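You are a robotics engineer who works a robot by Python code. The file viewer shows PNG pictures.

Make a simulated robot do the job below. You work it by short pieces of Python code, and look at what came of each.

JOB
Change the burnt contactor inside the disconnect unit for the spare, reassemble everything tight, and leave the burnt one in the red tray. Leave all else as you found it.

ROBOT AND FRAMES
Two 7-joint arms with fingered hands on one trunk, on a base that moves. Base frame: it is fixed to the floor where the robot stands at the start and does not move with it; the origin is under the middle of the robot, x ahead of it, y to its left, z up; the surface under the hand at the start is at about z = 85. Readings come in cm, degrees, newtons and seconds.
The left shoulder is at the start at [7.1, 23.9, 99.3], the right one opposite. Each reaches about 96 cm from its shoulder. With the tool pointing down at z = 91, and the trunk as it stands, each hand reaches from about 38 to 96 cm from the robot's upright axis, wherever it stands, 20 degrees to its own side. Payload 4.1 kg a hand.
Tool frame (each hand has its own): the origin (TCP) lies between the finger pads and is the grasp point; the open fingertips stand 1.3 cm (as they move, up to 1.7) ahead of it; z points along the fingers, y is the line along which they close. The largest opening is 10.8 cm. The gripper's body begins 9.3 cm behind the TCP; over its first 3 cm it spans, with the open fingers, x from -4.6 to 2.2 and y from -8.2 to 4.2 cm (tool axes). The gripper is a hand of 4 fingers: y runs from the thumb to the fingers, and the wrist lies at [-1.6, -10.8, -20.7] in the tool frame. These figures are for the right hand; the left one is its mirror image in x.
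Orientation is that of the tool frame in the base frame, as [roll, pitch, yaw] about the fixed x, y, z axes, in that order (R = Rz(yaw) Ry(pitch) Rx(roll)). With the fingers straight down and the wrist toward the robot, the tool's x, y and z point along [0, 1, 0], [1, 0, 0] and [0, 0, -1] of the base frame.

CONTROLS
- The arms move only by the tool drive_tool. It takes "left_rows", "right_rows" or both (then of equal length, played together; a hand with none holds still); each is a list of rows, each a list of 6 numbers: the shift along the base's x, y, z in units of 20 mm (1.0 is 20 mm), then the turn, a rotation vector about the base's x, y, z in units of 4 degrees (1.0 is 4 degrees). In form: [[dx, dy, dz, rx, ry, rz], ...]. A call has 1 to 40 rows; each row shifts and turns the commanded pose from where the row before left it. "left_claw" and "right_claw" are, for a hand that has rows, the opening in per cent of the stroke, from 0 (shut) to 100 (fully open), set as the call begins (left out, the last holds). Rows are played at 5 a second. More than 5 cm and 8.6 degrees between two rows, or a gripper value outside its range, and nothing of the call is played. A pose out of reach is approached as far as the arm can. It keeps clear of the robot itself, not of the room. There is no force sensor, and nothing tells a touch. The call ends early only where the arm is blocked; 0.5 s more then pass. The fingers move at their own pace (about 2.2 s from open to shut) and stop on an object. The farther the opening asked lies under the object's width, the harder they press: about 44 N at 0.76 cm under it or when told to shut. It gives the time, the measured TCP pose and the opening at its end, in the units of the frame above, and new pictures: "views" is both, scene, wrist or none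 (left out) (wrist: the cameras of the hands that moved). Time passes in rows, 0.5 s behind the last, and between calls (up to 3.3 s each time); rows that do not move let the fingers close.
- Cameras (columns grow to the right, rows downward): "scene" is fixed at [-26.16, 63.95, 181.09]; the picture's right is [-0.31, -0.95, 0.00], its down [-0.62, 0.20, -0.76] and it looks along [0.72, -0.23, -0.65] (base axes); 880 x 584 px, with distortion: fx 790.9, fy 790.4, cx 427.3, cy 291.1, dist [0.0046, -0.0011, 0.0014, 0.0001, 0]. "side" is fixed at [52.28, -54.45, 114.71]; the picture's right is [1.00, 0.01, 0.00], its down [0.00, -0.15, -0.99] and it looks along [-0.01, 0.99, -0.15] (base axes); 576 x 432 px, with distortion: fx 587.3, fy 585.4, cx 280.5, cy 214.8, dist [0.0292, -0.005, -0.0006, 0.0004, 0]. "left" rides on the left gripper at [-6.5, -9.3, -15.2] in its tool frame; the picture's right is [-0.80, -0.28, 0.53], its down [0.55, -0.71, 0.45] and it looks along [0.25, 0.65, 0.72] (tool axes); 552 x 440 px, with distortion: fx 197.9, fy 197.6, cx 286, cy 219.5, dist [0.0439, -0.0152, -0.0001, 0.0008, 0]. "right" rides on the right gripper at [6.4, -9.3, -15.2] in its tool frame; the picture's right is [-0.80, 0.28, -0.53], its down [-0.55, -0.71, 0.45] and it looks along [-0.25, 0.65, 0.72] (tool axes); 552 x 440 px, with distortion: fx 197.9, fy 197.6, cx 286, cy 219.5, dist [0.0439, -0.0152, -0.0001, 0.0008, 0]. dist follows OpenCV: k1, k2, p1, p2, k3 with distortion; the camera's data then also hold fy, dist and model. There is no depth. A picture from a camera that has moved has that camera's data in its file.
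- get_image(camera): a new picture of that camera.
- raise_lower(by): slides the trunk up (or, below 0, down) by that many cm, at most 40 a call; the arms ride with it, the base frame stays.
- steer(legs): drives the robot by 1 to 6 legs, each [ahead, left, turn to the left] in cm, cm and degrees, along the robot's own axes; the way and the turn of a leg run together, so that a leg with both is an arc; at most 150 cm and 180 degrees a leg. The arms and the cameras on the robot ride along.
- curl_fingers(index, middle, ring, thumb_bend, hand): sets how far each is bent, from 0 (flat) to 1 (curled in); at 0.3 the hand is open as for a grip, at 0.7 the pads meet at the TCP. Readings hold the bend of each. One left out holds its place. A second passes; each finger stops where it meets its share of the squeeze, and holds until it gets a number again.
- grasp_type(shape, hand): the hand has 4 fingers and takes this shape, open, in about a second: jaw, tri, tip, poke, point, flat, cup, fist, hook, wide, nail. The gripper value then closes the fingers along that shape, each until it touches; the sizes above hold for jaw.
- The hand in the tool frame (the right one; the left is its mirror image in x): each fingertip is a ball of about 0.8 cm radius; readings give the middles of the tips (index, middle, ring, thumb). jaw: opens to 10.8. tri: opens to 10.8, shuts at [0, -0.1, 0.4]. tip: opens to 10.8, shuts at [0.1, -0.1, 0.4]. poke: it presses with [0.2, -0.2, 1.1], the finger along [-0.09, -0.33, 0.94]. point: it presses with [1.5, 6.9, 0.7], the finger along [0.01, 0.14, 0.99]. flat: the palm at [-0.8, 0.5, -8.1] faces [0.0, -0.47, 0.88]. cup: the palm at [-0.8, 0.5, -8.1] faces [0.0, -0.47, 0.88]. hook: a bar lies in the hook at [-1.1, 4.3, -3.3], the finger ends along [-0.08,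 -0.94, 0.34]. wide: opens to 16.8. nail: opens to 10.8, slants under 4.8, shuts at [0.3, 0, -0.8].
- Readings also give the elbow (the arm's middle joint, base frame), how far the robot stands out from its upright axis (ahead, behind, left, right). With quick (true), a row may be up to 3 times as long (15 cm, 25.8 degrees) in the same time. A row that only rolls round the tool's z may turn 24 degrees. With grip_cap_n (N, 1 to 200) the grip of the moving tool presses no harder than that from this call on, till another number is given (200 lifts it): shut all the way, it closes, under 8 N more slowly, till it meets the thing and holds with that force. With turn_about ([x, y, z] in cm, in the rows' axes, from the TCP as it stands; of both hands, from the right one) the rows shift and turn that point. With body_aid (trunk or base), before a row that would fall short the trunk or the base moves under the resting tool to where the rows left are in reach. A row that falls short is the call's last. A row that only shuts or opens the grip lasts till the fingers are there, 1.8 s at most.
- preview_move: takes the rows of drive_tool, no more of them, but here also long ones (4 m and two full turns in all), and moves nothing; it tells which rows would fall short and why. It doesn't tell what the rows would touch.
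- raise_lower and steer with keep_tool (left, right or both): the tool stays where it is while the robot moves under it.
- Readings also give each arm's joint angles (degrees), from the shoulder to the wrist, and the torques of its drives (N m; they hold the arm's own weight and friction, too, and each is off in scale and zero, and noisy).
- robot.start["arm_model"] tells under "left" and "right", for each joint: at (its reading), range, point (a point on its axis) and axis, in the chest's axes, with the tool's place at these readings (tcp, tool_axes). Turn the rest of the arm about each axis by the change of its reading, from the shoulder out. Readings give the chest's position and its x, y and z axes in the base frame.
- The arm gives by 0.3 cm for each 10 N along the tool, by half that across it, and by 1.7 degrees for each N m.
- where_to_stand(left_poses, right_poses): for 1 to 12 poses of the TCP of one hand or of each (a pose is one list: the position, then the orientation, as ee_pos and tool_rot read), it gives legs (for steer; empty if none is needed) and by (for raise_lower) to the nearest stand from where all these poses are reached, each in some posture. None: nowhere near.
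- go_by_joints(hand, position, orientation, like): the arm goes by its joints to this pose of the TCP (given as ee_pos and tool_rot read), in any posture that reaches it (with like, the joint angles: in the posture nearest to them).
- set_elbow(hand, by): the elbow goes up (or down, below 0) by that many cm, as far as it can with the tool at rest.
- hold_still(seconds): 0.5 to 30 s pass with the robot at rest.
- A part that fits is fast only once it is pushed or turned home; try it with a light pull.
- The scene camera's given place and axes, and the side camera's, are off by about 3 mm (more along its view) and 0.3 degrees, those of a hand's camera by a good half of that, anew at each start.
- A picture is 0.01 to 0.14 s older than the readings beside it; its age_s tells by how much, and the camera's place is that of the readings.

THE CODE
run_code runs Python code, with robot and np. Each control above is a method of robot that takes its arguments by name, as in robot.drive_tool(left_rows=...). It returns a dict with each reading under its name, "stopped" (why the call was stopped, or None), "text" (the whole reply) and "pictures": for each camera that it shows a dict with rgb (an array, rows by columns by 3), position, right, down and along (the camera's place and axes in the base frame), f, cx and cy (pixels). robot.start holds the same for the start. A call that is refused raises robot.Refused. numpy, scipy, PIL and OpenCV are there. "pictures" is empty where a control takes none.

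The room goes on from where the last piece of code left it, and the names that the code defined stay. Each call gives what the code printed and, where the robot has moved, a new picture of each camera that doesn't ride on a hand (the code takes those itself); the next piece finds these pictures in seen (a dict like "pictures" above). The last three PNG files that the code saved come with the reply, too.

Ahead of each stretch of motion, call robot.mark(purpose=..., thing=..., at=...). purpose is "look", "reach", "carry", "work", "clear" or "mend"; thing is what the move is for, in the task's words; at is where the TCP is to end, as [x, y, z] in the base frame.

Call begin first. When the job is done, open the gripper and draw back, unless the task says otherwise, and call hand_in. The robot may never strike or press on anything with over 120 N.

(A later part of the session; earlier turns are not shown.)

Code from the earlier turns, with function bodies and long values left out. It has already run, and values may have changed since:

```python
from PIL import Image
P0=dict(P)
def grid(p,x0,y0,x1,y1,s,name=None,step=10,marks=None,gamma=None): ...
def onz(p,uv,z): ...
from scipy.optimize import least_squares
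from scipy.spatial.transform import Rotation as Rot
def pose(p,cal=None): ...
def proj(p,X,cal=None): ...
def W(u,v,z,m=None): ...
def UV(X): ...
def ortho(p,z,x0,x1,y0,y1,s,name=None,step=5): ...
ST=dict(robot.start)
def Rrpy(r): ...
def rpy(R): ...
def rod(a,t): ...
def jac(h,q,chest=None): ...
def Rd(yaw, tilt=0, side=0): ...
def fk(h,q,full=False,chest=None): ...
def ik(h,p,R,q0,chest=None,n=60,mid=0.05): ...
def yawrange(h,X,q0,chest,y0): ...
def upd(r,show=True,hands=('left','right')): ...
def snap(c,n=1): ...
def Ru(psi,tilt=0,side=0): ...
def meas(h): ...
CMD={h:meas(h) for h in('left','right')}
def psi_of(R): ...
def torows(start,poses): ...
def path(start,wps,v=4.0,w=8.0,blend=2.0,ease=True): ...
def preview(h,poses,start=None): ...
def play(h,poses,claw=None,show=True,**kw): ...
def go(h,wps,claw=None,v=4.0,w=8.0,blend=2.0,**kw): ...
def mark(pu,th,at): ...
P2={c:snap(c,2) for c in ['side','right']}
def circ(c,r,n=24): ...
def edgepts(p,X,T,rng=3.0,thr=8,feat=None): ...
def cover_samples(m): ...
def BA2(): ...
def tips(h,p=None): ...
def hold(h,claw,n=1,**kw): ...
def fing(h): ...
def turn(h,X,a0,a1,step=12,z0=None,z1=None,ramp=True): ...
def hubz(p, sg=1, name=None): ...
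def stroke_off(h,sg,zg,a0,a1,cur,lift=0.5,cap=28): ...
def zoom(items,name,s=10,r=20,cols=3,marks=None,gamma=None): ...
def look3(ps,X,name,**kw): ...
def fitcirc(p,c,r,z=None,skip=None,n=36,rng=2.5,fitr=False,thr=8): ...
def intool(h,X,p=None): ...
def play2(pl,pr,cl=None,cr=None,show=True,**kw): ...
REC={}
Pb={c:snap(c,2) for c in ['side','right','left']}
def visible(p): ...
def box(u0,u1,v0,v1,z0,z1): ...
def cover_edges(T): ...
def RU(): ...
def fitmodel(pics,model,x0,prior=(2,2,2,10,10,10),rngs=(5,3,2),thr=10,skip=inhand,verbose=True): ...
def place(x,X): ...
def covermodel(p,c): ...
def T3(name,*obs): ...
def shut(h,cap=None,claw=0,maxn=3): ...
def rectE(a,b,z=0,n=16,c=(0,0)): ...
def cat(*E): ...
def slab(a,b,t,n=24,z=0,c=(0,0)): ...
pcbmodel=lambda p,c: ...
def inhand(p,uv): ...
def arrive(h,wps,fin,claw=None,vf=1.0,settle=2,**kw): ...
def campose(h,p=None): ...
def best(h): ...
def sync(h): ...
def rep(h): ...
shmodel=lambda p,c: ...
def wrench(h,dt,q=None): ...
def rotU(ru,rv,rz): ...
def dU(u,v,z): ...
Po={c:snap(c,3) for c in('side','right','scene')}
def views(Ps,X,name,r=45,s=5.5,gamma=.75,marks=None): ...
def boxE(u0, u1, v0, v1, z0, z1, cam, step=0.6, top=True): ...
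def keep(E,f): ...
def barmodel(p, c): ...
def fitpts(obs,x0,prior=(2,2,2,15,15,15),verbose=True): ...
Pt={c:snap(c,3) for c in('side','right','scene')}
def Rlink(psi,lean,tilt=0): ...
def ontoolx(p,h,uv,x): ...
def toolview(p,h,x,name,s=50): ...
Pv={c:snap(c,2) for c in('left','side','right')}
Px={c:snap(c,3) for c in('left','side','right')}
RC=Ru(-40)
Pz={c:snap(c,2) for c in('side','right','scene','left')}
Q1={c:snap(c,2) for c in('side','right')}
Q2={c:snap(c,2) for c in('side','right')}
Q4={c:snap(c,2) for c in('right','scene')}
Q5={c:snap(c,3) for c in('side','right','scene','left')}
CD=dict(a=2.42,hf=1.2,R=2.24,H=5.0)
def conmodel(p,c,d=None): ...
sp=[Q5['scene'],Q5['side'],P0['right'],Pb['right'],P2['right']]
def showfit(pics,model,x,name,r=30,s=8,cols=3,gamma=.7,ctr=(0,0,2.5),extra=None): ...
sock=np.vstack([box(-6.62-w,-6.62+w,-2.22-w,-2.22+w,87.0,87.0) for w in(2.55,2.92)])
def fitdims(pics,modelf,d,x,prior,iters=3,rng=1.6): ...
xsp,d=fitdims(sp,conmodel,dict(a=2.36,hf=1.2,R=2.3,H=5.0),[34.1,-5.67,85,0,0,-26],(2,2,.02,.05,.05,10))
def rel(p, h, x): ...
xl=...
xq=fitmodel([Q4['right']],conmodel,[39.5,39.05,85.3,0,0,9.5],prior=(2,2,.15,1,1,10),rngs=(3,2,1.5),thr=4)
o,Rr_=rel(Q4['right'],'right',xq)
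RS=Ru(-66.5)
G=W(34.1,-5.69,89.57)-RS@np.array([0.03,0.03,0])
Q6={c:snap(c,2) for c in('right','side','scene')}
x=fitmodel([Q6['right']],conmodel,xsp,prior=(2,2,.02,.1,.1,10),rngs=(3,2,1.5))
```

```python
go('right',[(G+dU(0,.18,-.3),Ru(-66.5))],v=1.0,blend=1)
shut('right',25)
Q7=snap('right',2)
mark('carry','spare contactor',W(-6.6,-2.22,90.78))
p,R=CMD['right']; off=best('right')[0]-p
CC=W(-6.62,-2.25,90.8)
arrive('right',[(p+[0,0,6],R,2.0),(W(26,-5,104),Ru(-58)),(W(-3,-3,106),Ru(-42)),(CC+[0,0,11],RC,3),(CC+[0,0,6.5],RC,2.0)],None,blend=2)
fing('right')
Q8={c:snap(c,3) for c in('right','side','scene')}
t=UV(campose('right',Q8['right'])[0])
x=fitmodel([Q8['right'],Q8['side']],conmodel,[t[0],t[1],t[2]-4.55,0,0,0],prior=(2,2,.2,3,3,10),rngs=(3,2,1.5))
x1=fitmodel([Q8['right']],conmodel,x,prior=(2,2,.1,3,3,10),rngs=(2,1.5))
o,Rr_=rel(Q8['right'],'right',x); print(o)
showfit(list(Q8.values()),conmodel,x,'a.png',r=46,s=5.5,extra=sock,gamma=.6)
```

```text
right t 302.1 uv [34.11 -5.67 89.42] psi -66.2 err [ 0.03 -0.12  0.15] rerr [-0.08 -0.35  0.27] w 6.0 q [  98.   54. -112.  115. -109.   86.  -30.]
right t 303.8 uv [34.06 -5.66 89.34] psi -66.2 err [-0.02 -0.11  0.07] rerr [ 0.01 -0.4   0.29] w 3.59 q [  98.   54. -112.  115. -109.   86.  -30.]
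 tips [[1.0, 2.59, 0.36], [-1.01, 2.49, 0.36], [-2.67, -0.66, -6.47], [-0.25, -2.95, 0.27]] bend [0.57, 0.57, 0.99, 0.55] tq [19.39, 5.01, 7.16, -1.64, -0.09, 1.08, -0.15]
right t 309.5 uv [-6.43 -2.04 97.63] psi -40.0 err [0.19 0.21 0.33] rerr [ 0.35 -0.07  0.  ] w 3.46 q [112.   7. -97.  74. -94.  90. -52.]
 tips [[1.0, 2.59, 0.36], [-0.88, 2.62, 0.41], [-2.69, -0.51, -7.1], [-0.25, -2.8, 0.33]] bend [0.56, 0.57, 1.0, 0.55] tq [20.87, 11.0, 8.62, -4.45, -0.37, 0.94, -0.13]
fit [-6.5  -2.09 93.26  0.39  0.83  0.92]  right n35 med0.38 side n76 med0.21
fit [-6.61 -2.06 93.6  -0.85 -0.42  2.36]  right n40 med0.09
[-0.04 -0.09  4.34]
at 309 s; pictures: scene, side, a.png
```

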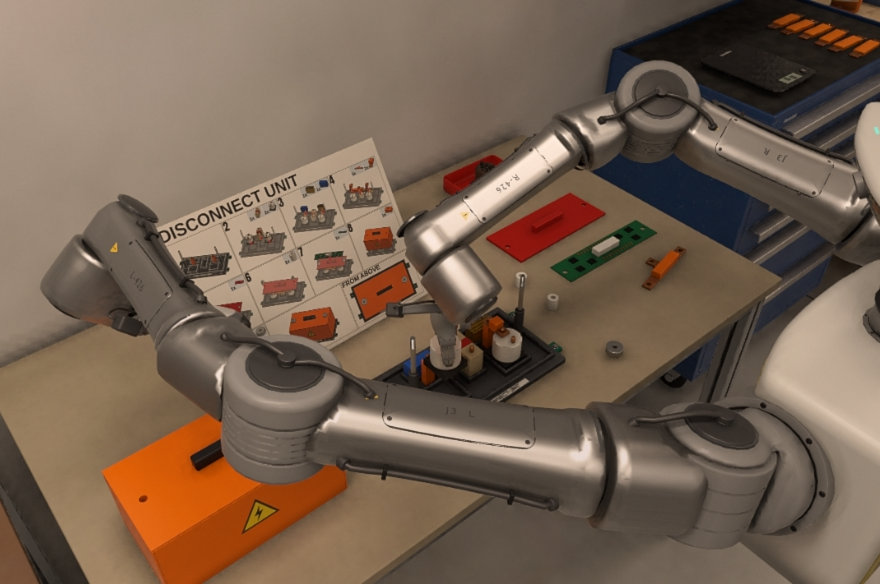

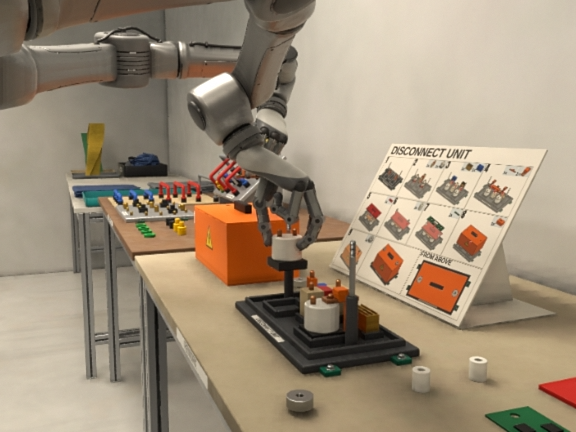

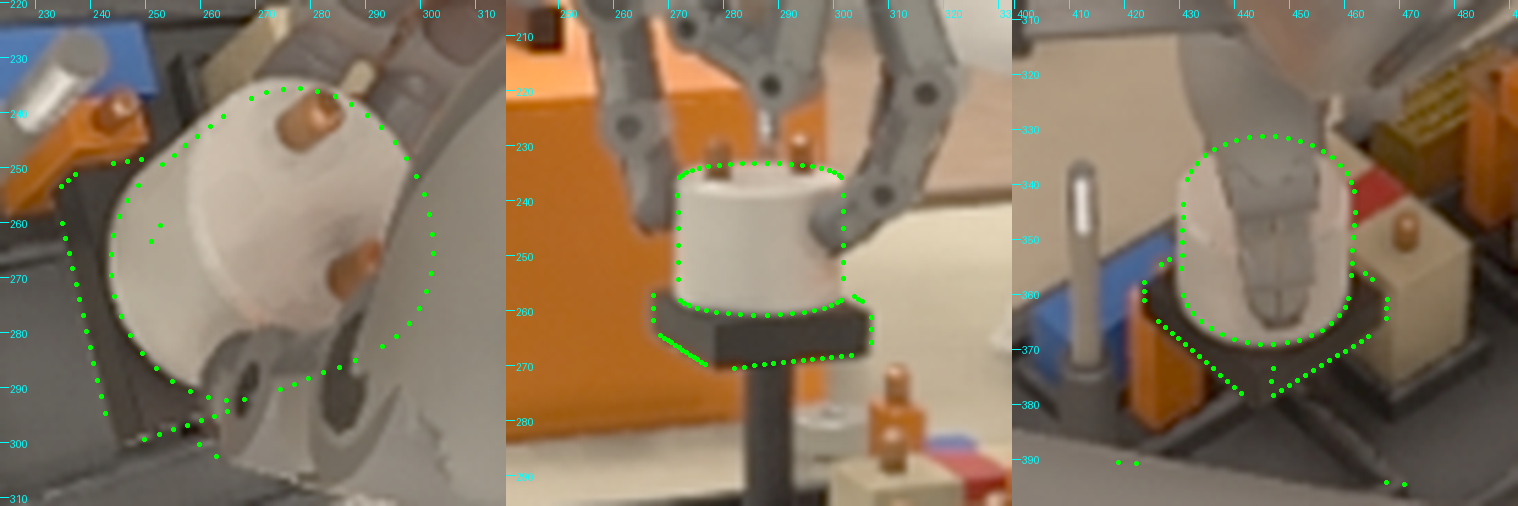

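```python
p,R=CMD['right']
go('right',[(p+dU(-.12,-.14,-5.7),rotU(0,-.3,-1.2)@R)],v=1.2,blend=1)
hold('right',None,n=1)
Q9={c:snap(c,3) for c in('right','side','scene')}
def sockmodel(p,c,d=None):
    d=d or SD; E=[boxE(-d['o'],d['o'],-d['o'],d['o'],-d['h'],0,c,step=.3)]
    E.append(rectE(d['i'],d['i'],0,14)); return cat(*E)
SD=dict(o=2.92,i=2.52,h=.85)
def occl(p,uv):
    if p['cam']=='side': return uv[0]>294
    if p['cam']=='scene': return uv[1]>386+(uv[0]-415)*.17 if p is Q5['scene'] else uv[1]<388
    return inhand(p,uv)
xs_=fitmodel([Q5['side'],Q5['scene'],Pt['scene']],sockmodel,[-6.62,-2.22,86.95,0,0,0],prior=(1,1,.3,.05,.05,.1),rngs=(1.5,1.2),thr=3,skip=occl)
t=UV(campose('right',Q9['right'])[0])
x=fitmodel([Q9['scene'],Q9['side']],conmodel,[t[0],t[1],t[2]-4.35,0,0,0],prior=(2,2,.2,1,1,3),rngs=(2,1.5),skip=lambda p,uv:(p['cam']=='side' and uv[0]>297) or (p['cam']=='scene' and(uv[1]>386+(uv[0]-415)*.17 or 437<uv[0]<456)))
x1=fitmodel([Q9['right']],conmodel,x,prior=(2,2,.1,1,1,10),rngs=(2,1.5),thr=4)
sock=place(xs_,cat(rectE(2.92,2.92,0,8),rectE(2.52,2.52,0,8))[0])
zoom([(Q9['right'],(256,272)),(Q2['right'],(256,272)),(Q1['right'],(256,272))],'a.png',r=40,s=6.3,gamma=.5)
zoom([(Q9['side'],(283,297)),(Q2['side'],(283,297)),(Q5['side'],(283,297))],'b.png',r=25,s=10,gamma=.55)
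showfit(list(Q9.values()),conmodel,x,'c.png',r=40,s=6.3,extra=sock,gamma=.55)
```

```text
right t 311.2 uv [-6.74 -2.4  91.77] psi -40.9 err [-0.   -0.01  0.17] rerr [ 0.12 -0.33  0.26] w 3.46 q [ 108.    3. -100.   72.  -97.   88.  -49.]
right t 311.9 uv [-6.74 -2.4  91.79] psi -40.9 err [ 0.   -0.01  0.19] rerr [ 0.12 -0.32  0.26] w 3.46 q [ 108.    3. -100.   72.  -97.   88.  -49.]
fit [-6.53 -2.17 86.89  0.    0.    0.01]  side n102 med0.39 scene n59 med0.20 scene n114 med0.31
fit [-6.88 -2.52 87.41 -0.96  0.75 -0.49]  scene n29 med0.13 side n40 med0.13
fit [-7.05 -2.41 87.45 -2.71  5.17 -1.55]  right n43 med0.15
at 312 s; pictures: scene, side, a.png, b.png, c.png
```

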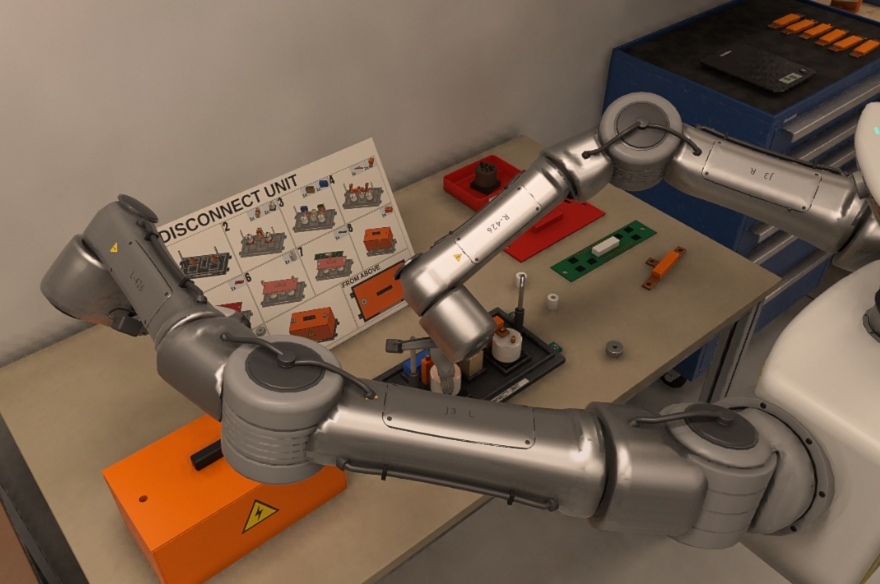

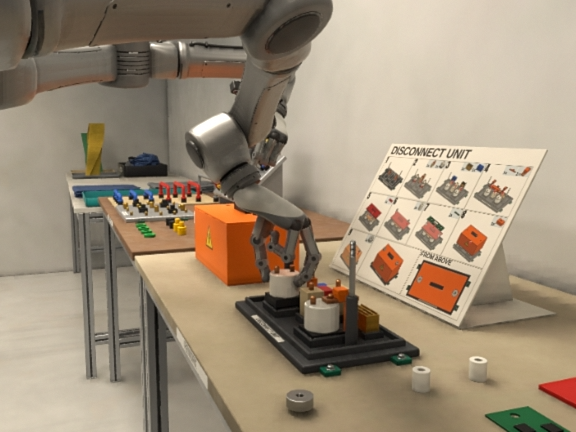

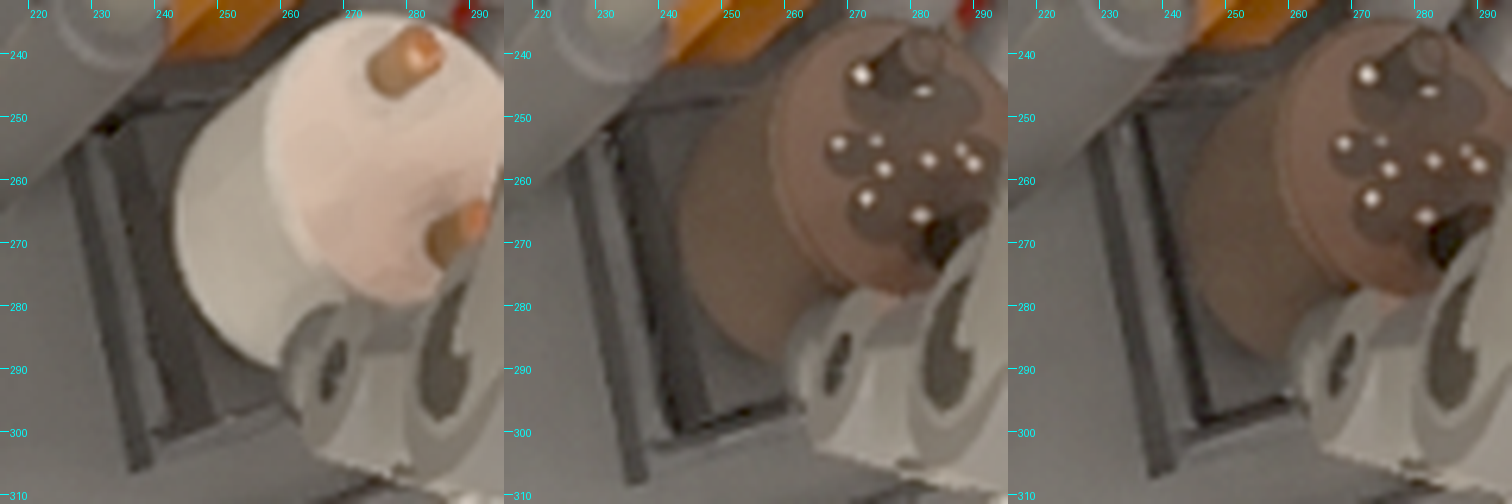

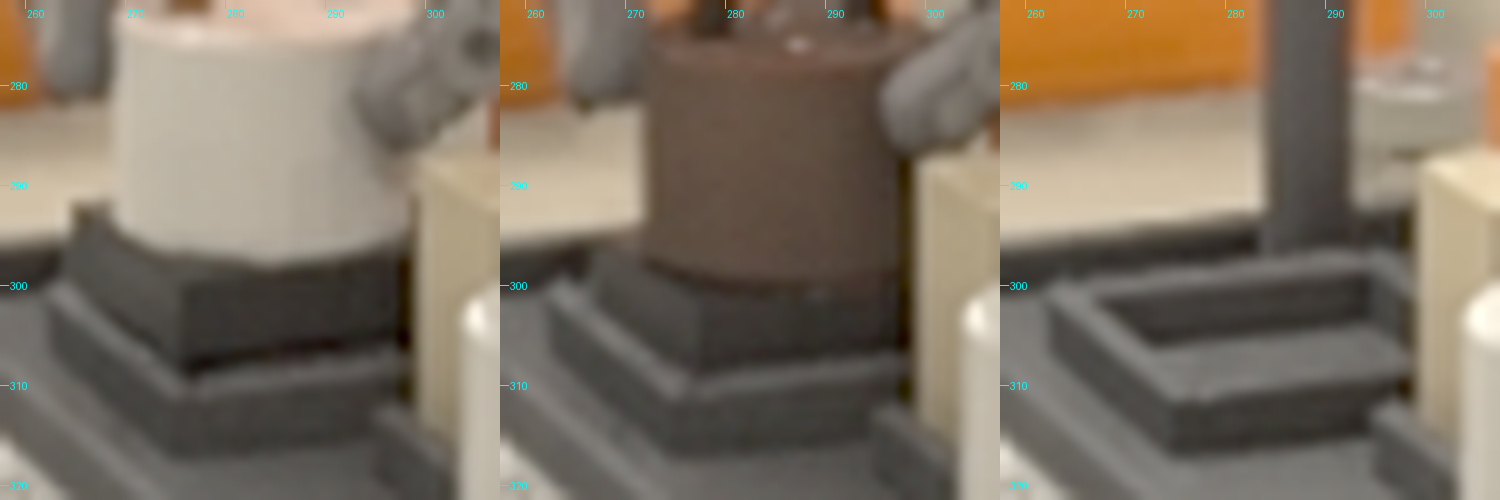

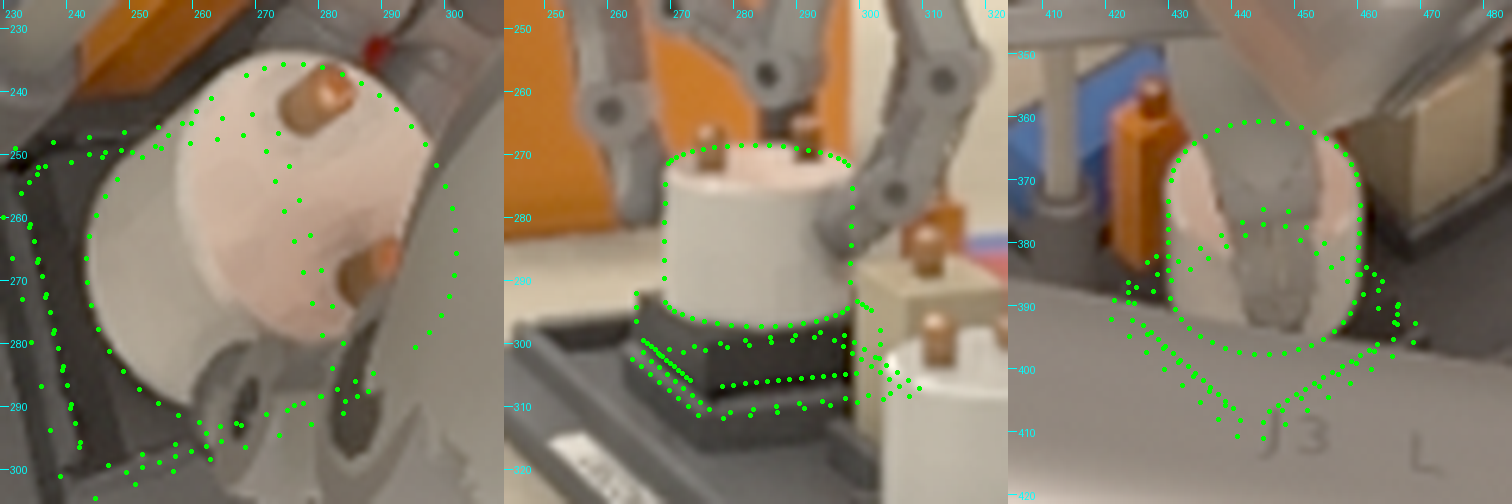

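```python
p,R=CMD['right']
play('right',[(p+dU(.19,.21,-.1),rotU(.3,0,.5)@R)]+[(p+dU(.19,.21,-.25),rotU(.3,0,.5)@R)]*2)
TQ0=np.array(ST['right_joint torques'])
Q10={c:snap(c,3) for c in('right','side','scene')}
skp=lambda p,uv:(p['cam']=='side' and uv[0]>297) or (p['cam']=='scene' and(uv[1]>386+(uv[0]-415)*.17 or 437<uv[0]<456))
x=fitmodel([Q10['scene'],Q10['side']],conmodel,[-6.65,-2.28,87.2,0,0,0],prior=(2,2,.2,1,1,3),rngs=(2,1.5),skip=skp)
zoom([(Q10['right'],(256,272)),(Q2['right'],(256,272)),(Q1['right'],(256,272))],'a.png',r=40,s=6.3,gamma=.5)
zoom([(Q10['side'],(283,297)),(Q2['side'],(283,297)),(Q5['side'],(283,297))],'b.png',r=25,s=10,gamma=.55)
```

```text
right t 313.0 uv [-6.64 -2.22 91.55] psi -40.9 err [-0.09 -0.04  0.2 ] rerr [-0.03 -0.05 -0.23] w 3.45 q [ 108.    3. -101.   72.  -97.   88.  -49.]
fit [-6.79 -2.33 87.16 -0.7   1.62  0.3 ]  scene n27 med0.12 side n59 med0.21
at 313 s; pictures: scene, side, a.png, b.png
```

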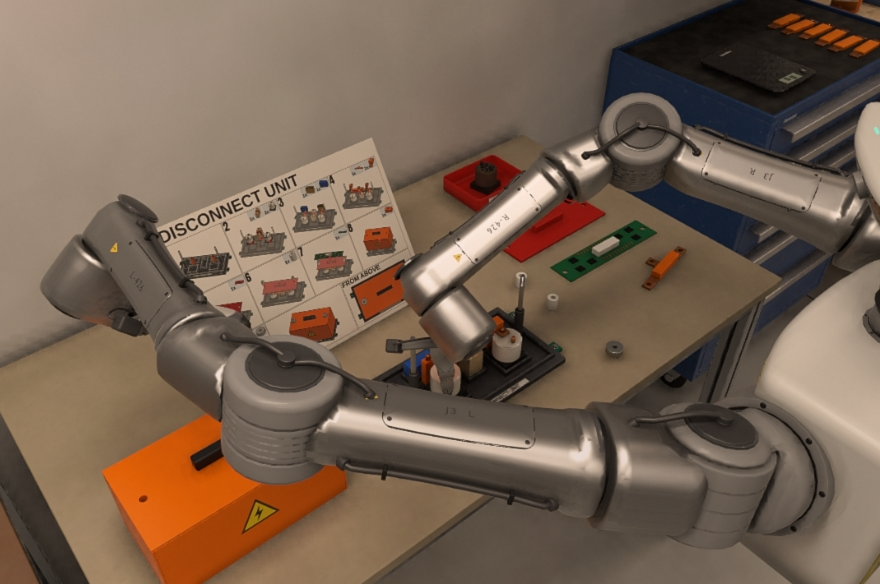

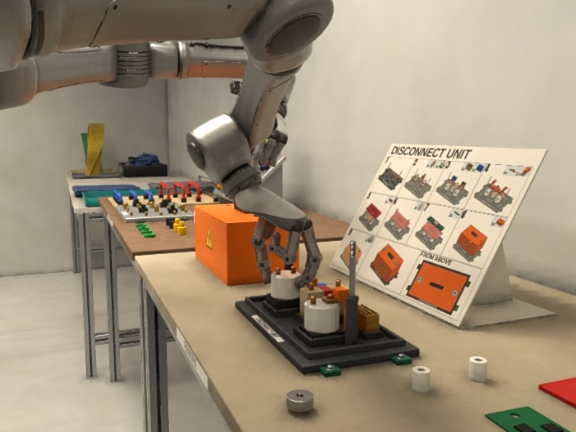

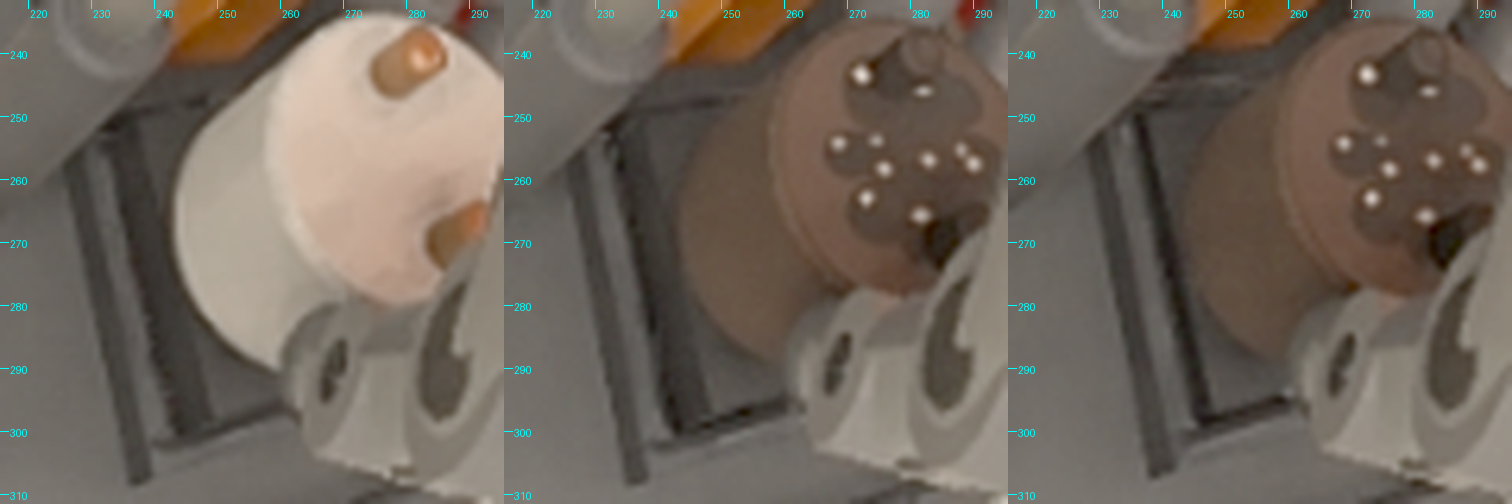

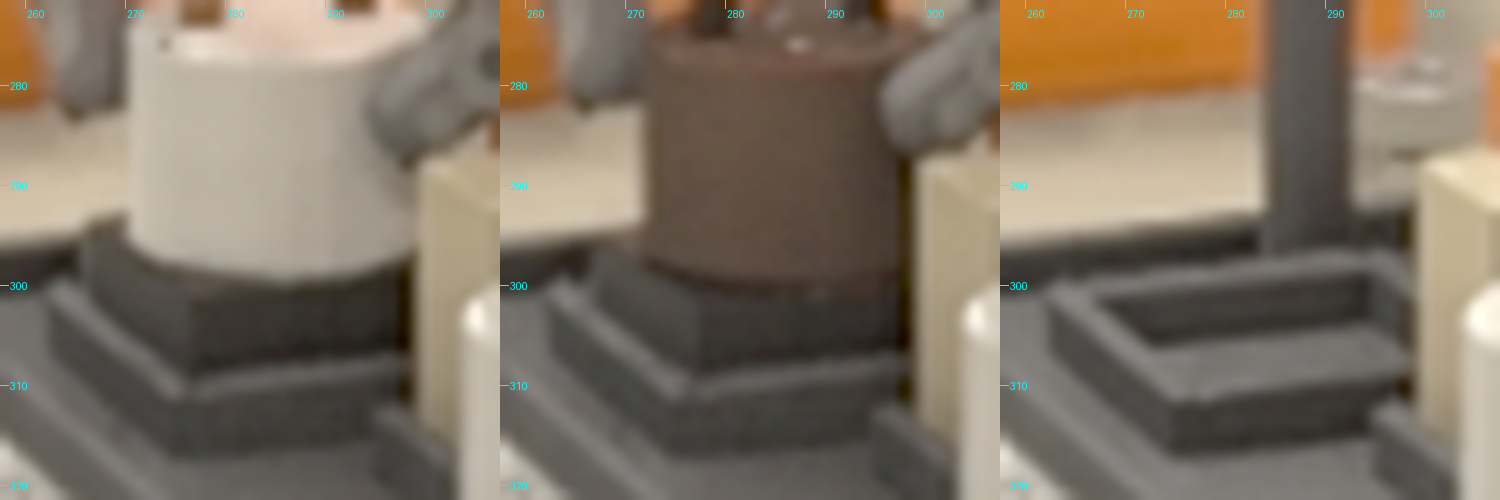

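```python
mark('work','spare contactor',W(-6.6,-2.2,90.55))
p,R=CMD['right']
play('right',[(p+dU(.07,.08,-z),R) for z in(0.05,.25,.45,.65,.85,1.05,1.25)])
print(wrench('right',np.array(ST['right_joint torques'])-TQ0)[0]); fing('right')
Q11={c:snap(c,3) for c in('right','side','scene')}
x=fitmodel([Q11['scene'],Q11['side']],conmodel,[-6.65,-2.28,86.3,0,0,0],prior=(2,2,.5,1,1,3),rngs=(3,2,1.5),skip=skp)
zoom([(Q11['right'],(256,272)),(Q1['right'],(256,272))],'a.png',r=40,s=6.3,gamma=.5)
zoom([(Q11['side'],(283,292)),(Q1['side'],(283,292))],'b.png',r=27,s=10,gamma=.55)
```

```text
right t 314.9 uv [-6.46 -2.27 90.52] psi -40.6 err [ 0.02 -0.17  0.42] rerr [-0.05 -0.14  0.06] w 3.46 q [ 107.    2. -101.   71.  -98.   87.  -49.]
[ 0.59 -0.57 -5.69]
 tips [[1.0, 2.59, 0.36], [-0.88, 2.62, 0.41], [-2.69, -0.51, -7.1], [-0.25, -2.8, 0.33]] bend [0.56, 0.57, 1.0, 0.55] tq [18.58, 9.05, 6.35, -2.82, 0.09, 0.68, -0.28]
fit [-6.57 -2.23 86.22  0.07  0.63 -0.86]  scene n26 med0.13 side n44 med0.22
at 315 s; pictures: scene, side, a.png, b.png
```

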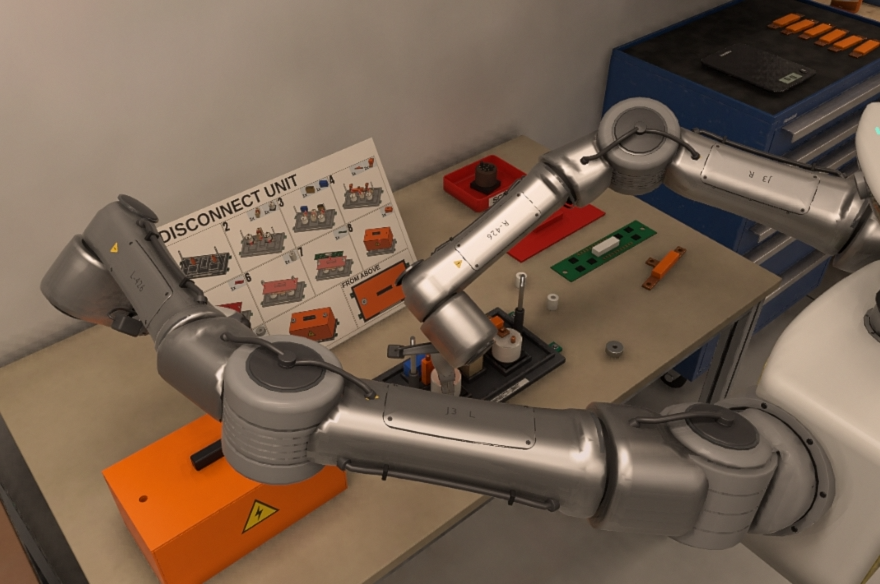

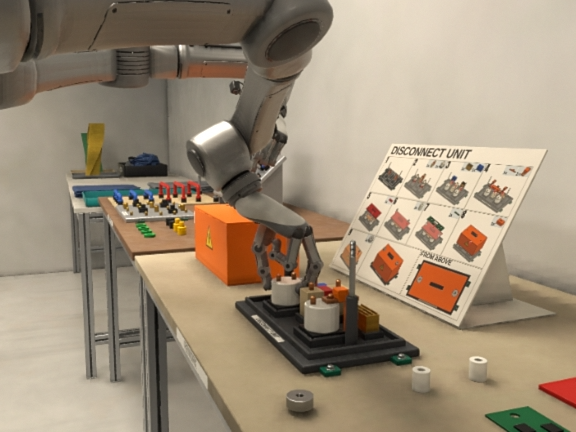

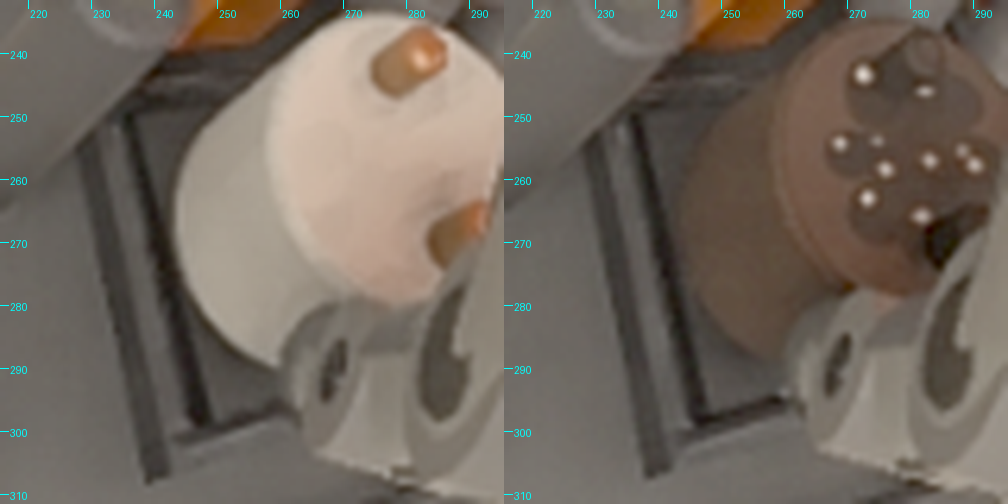

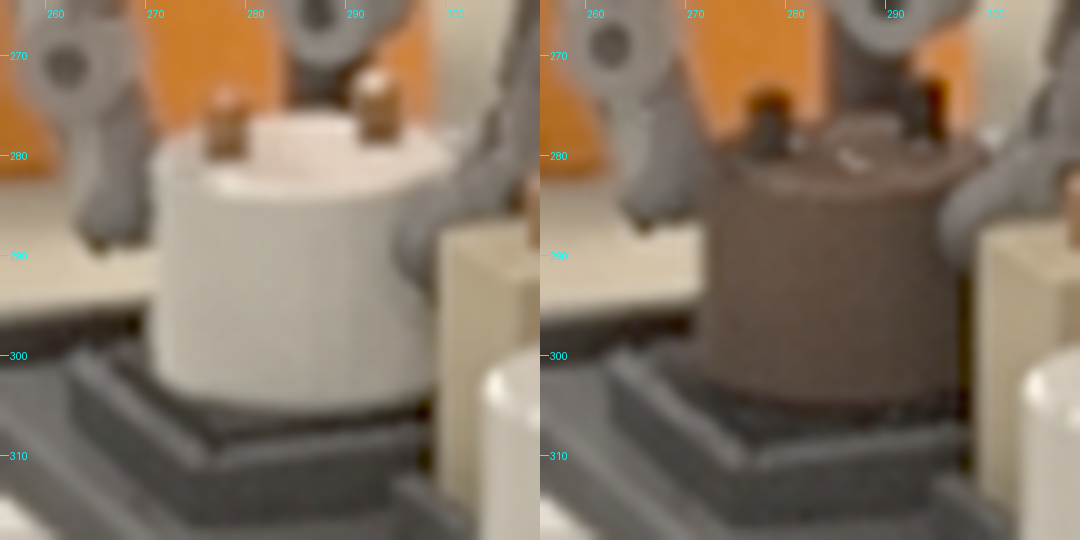

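```python
p,R=CMD['right']
play('right',[(p+dU(0,0,-z),R) for z in(.2,.4,.4)]); print(wrench('right',np.array(ST['right_joint torques'])-TQ0)[0])
play('right',[(p+dU(0,0,z),R) for z in(0,.25,.4)]); print(wrench('right',np.array(ST['right_joint torques'])-TQ0)[0])
Q12={c:snap(c,3) for c in('right','side','scene')}
x=fitmodel([Q12['scene'],Q12['side']],conmodel,[-6.6,-2.23,86.3,0,0,0],prior=(2,2,.5,1,1,3),rngs=(3,2,1.5),skip=skp)
zoom([(Q12['side'],(283,292)),(Q11['side'],(283,292))],'b.png',r=27,s=10,gamma=.55)
```

```text
right t 316.0 uv [-6.51 -2.27 90.47] psi -40.7 err [-0.03 -0.17  0.77] rerr [ 0.08 -0.2  -0.02] w 3.48 q [ 107.    2. -101.   71.  -98.   87.  -49.]
[  0.34   0.61 -15.07]
right t 317.1 uv [-6.55 -2.22 90.64] psi -40.5 err [-0.07 -0.12  0.14] rerr [-0.04 -0.04  0.17] w 3.44 q [ 107.    2. -101.   72.  -98.   87.  -49.]
[-0.56 -1.14  1.14]
fit [-6.58 -2.16 86.31  0.61  0.95  0.18]  scene n23 med0.11 side n45 med0.23
at 317 s; pictures: scene, side, b.png
```

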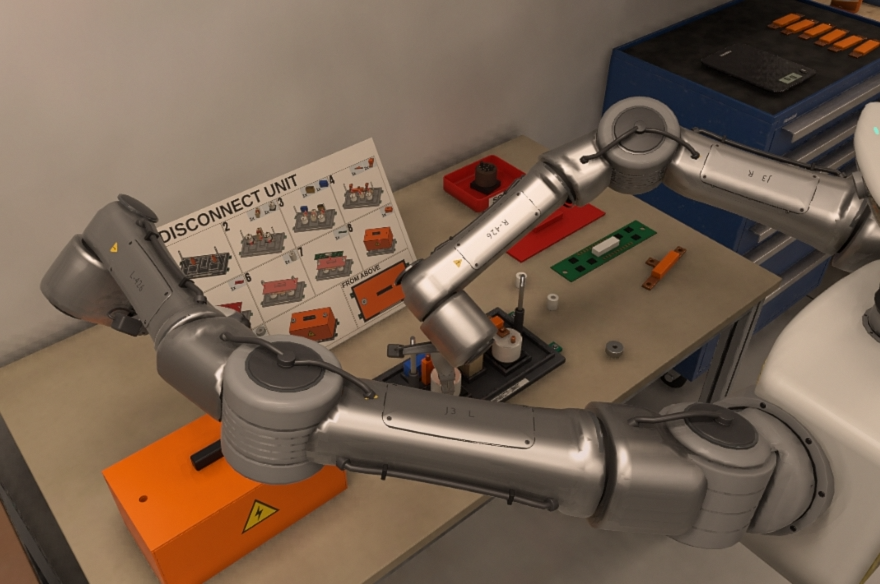

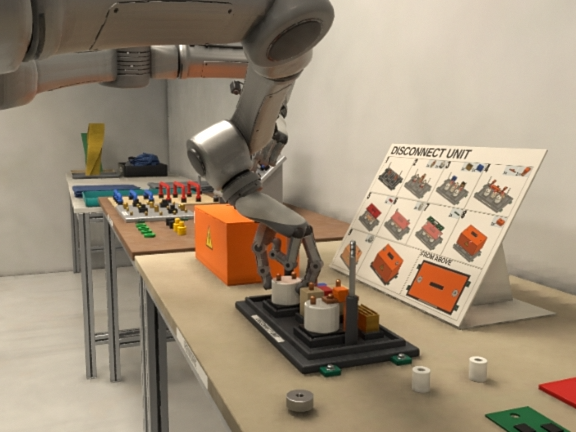

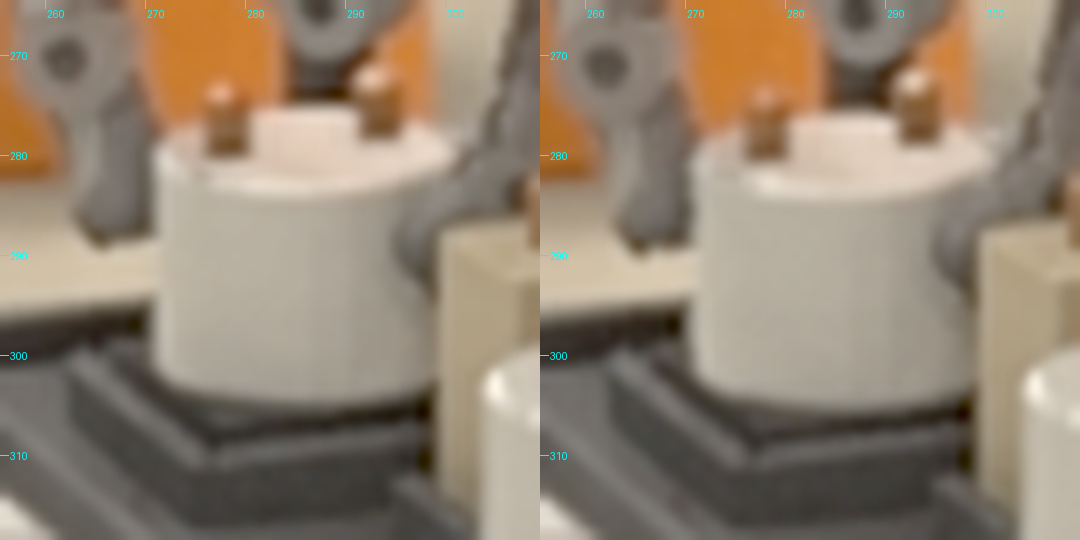

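```python
p,R=CMD['right']
play('right',[(p+dU(-.03,0,-.2),R),(p+dU(-.03,0,-.32),R)],show=False)
mark('clear','spare contactor',W(22,-6,104))
hold('right',49,n=3)
p,R=CMD['right']
go('right',[(p+[0,0,3],R,1.5),(p+[0,0,14],R,3.5),(W(22,-6,104),Ru(0))],blend=1.5)
sync('left'); pl_up,Rl_up=REC['link_up'][0]
mark('carry','left link',REC['link_on'][0][0])
arrive('left',[(pl_up+[0,0,11],Rl_up,3.5),(pl_up+[0,0,1.5],Rl_up,2.0),(pl_up,Rl_up,1.0)],None,blend=1.5)
print(UV(pl_up)); fing('left')
Q13={c:snap(c,3) for c in('left','side','right')}
views([Q13,Px],W(-6.6,.7,92.8),'a.png',r=30,s=8.3)
```

```text
right t 319.9 uv [-6.64 -2.29 90.28] psi -40.6 err [-0.13 -0.19  0.1 ] rerr [ 0.   -0.09  0.14] w 5.42 q [ 107.    2. -101.   71.  -98.   87.  -49.]
right t 323.2 uv [ 22.05  -6.4  104.32] psi 0.2 err [ 0.05 -0.4   0.32] rerr [ 0.22 -0.18  0.15] w 5.42 q [ 114.   64. -101.  128. -110.   66.  -85.]
left t 328.2 uv [-6.56  0.92 94.46] psi -89.9 err [-0.    0.03  0.02] rerr [-0.05  0.17 -0.13] w 1.45 q [ 84.  55. -87.  87. 142. -68. -48.]
[-6.56  0.89 94.44]
 tips [[-0.07, 1.3, 0.44], [0.93, -0.22, -6.45], [2.72, -0.48, -7.07], [-0.02, -1.6, 0.21]] bend [0.66, 1.0, 1.0, 0.64] tq [32.92, 6.08, 8.2, -0.2, 0.15, -0.08, 0.22]
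at 328 s; pictures: scene, side, a.png
```

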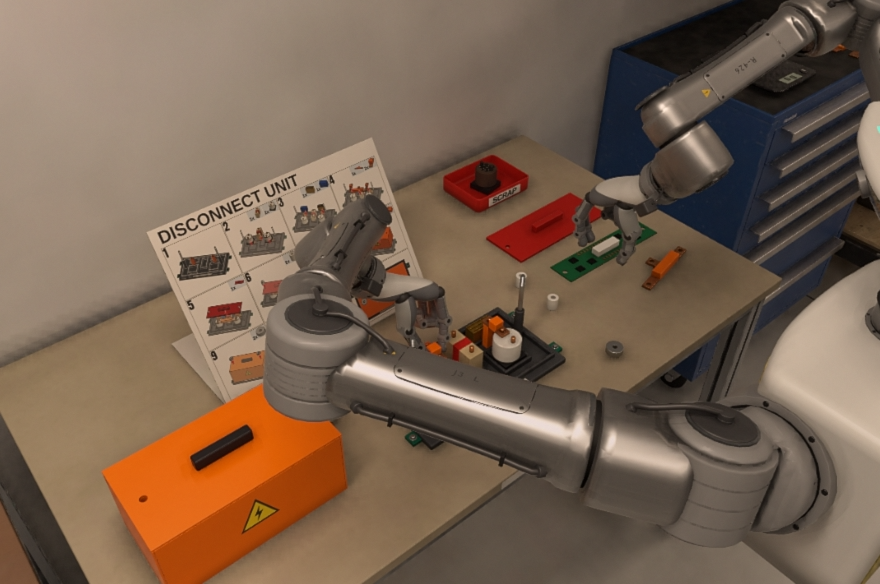

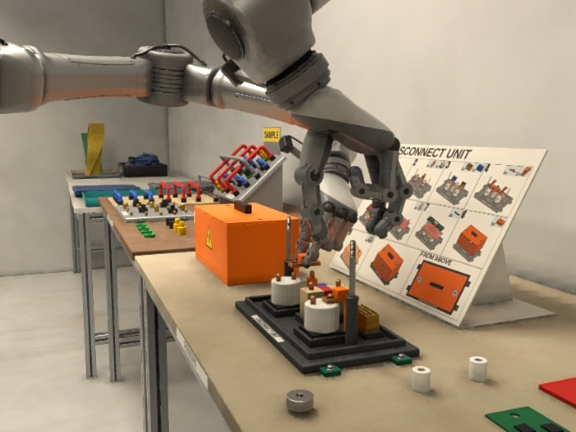

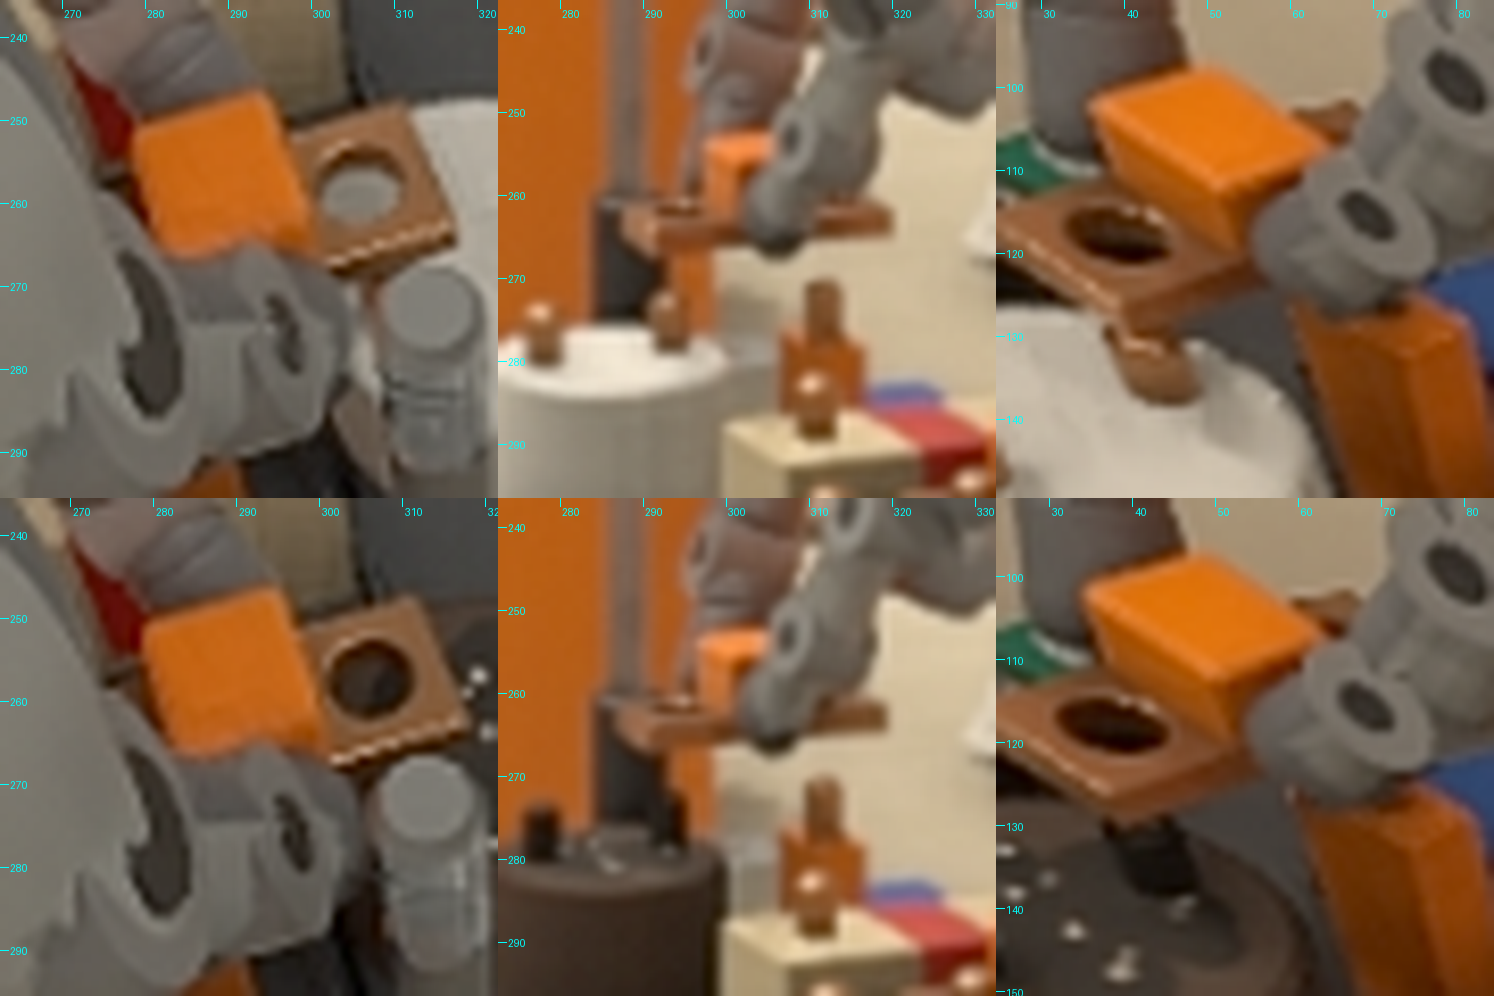

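```python
def ctr(p,X,r): uv=proj(p,X)[0].round().astype(int); return uv[0]-r,uv[1]-r
def UZ(p,X,r,s,col=0,row=0):
    x0,y0=ctr(p,X,r); w=int(2*r*s); return lambda a,b:(x0+(a-col*w)/s-.5,y0+(b-row*w)/s-.5)
X_=W(-6.6,.7,92.8); l=UZ(Q13['left'],X_,30,8.3,0); sd=UZ(Q13['side'],X_,30,8.3,1); rt=UZ(Q13['right'],X_,30,8.3,2)
L_,D,Rr=Q13['left'],Q13['side'],Q13['right']
T3('hole F',(L_,l(360,188)),(D,sd(680,206)),(Rr,rt(1120,234)))
T3('plate NR',(L_,l(404,103)),(D,sd(655,222)),(Rr,rt(1127,300)))
T3('plate NL',(L_,l(452,225)),(D,sd(622,210)),(Rr,rt(990,214)))
T3('cube NR',(L_,l(264,90)),(D,sd(728,151)),(Rr,rt(1232,180)))
T3('cube NL',(L_,l(306,208)),(D,sd(704,136)),(Rr,rt(1087,102)))
T3('cube FR',(L_,l(132,125)),(Rr,rt(1332,148)))
T3('cube FL',(L_,l(165,250)),(Rr,rt(1216,68)))
T3('pin base',(D,sd(669,349)),(Rr,rt(1163,382)))
print('post pin',UV(onz(D,sd(825,283),92.1)), 'plate FR',UV(onz(D,sd(891,208),93.8)))
pins=[W(-6.6,v,z) for v in(-3.5,-.9,2.3) for z in(91.15,92.1)]
look3([Q13['left'],Q13['side'],Q13['right']],X_,'a.png',r=30,s=8.3,marks=pins)
```

```text
hole F [-6.68 -0.68 93.74] [(-0.0, -0.2), (0.3, 0.4), (-0.2, -0.2)]
plate NR [-5.79 -1.53 93.74] [(-0.4, -0.1), (0.4, 0.2), (-0.5, 0.2)]
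plate NL [-7.51 -1.49 93.71] [(0.2, 0.1), (0.6, -0.6), (-0.1, 0.4)]
cube NR [-5.76  0.09 94.96] [(-0.4, -0.3), (1.3, 0.3), (-1.0, 0.4)]
cube NL [-7.41  0.07 94.98] [(0.5, 0.1), (0.1, -0.1), (0.4, -0.2)]
cube FR [-5.72  1.58 94.98] [(0.4, 0.1), (0.4, -0.3)]
cube FL [-7.32  1.65 94.96] [(0.3, 0.1), (0.3, -0.2)]
pin base [-6.76 -0.85 91.02] [(0.4, -0.1), (-0.2, 0.2)]
post pin [-6.42  2.17 92.1 ] plate FR [-5.11  2.94 93.8 ]
at 328 s; pictures: a.png
```

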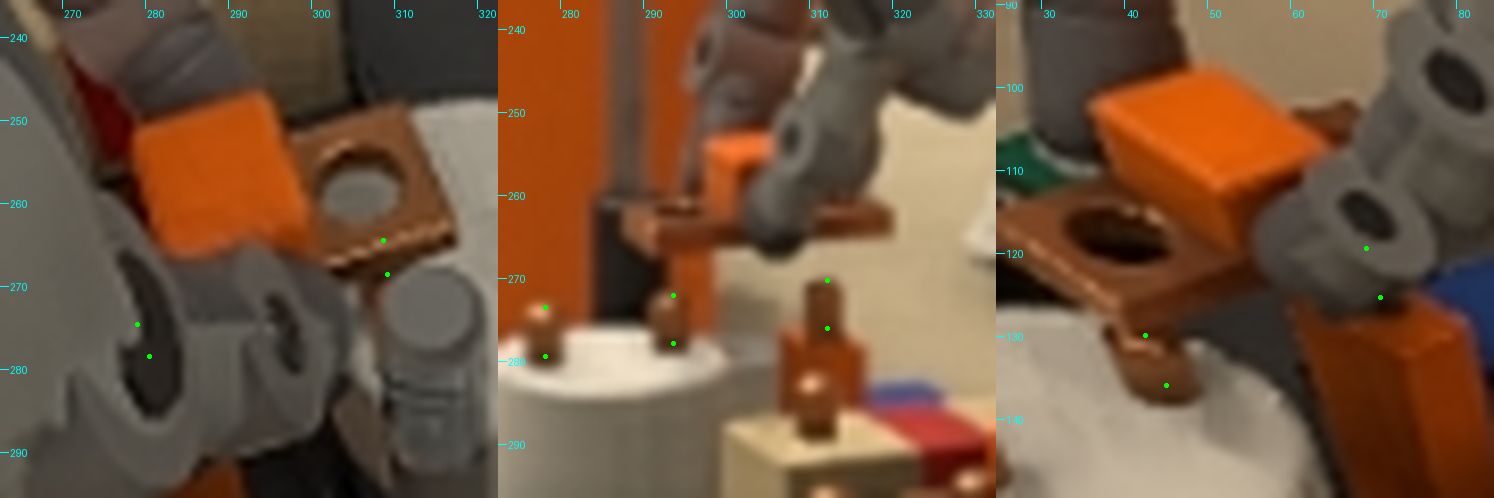

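```python
p,R=CMD['left']; R2=rotU(0,0,1.0)@R; TQL=np.array(ST['left_joint torques'])
play('left',[(p+dU(-.04,-.2,-z),R2) for z in(.3,.65,.95,1.25,1.55,1.85,2.1,2.25)])
print(wrench('left',np.array(ST['left_joint torques'])-TQL)[0])
Q14={c:snap(c,3) for c in('left','side','right')}
views([Q14,Pv],W(-6.6,.7,92),'a.png',r=30,s=8.3)
```

```text
left t 330.3 uv [-6.49  0.65 92.28] psi -89.0 err [ 0.11 -0.04  0.08] rerr [-0.05  0.14 -0.19] w 1.48 q [ 83.  54. -88.  87. 142. -65. -49.]
[ 0.21  0.66 -3.19]
at 330 s; pictures: scene, side, a.png
```

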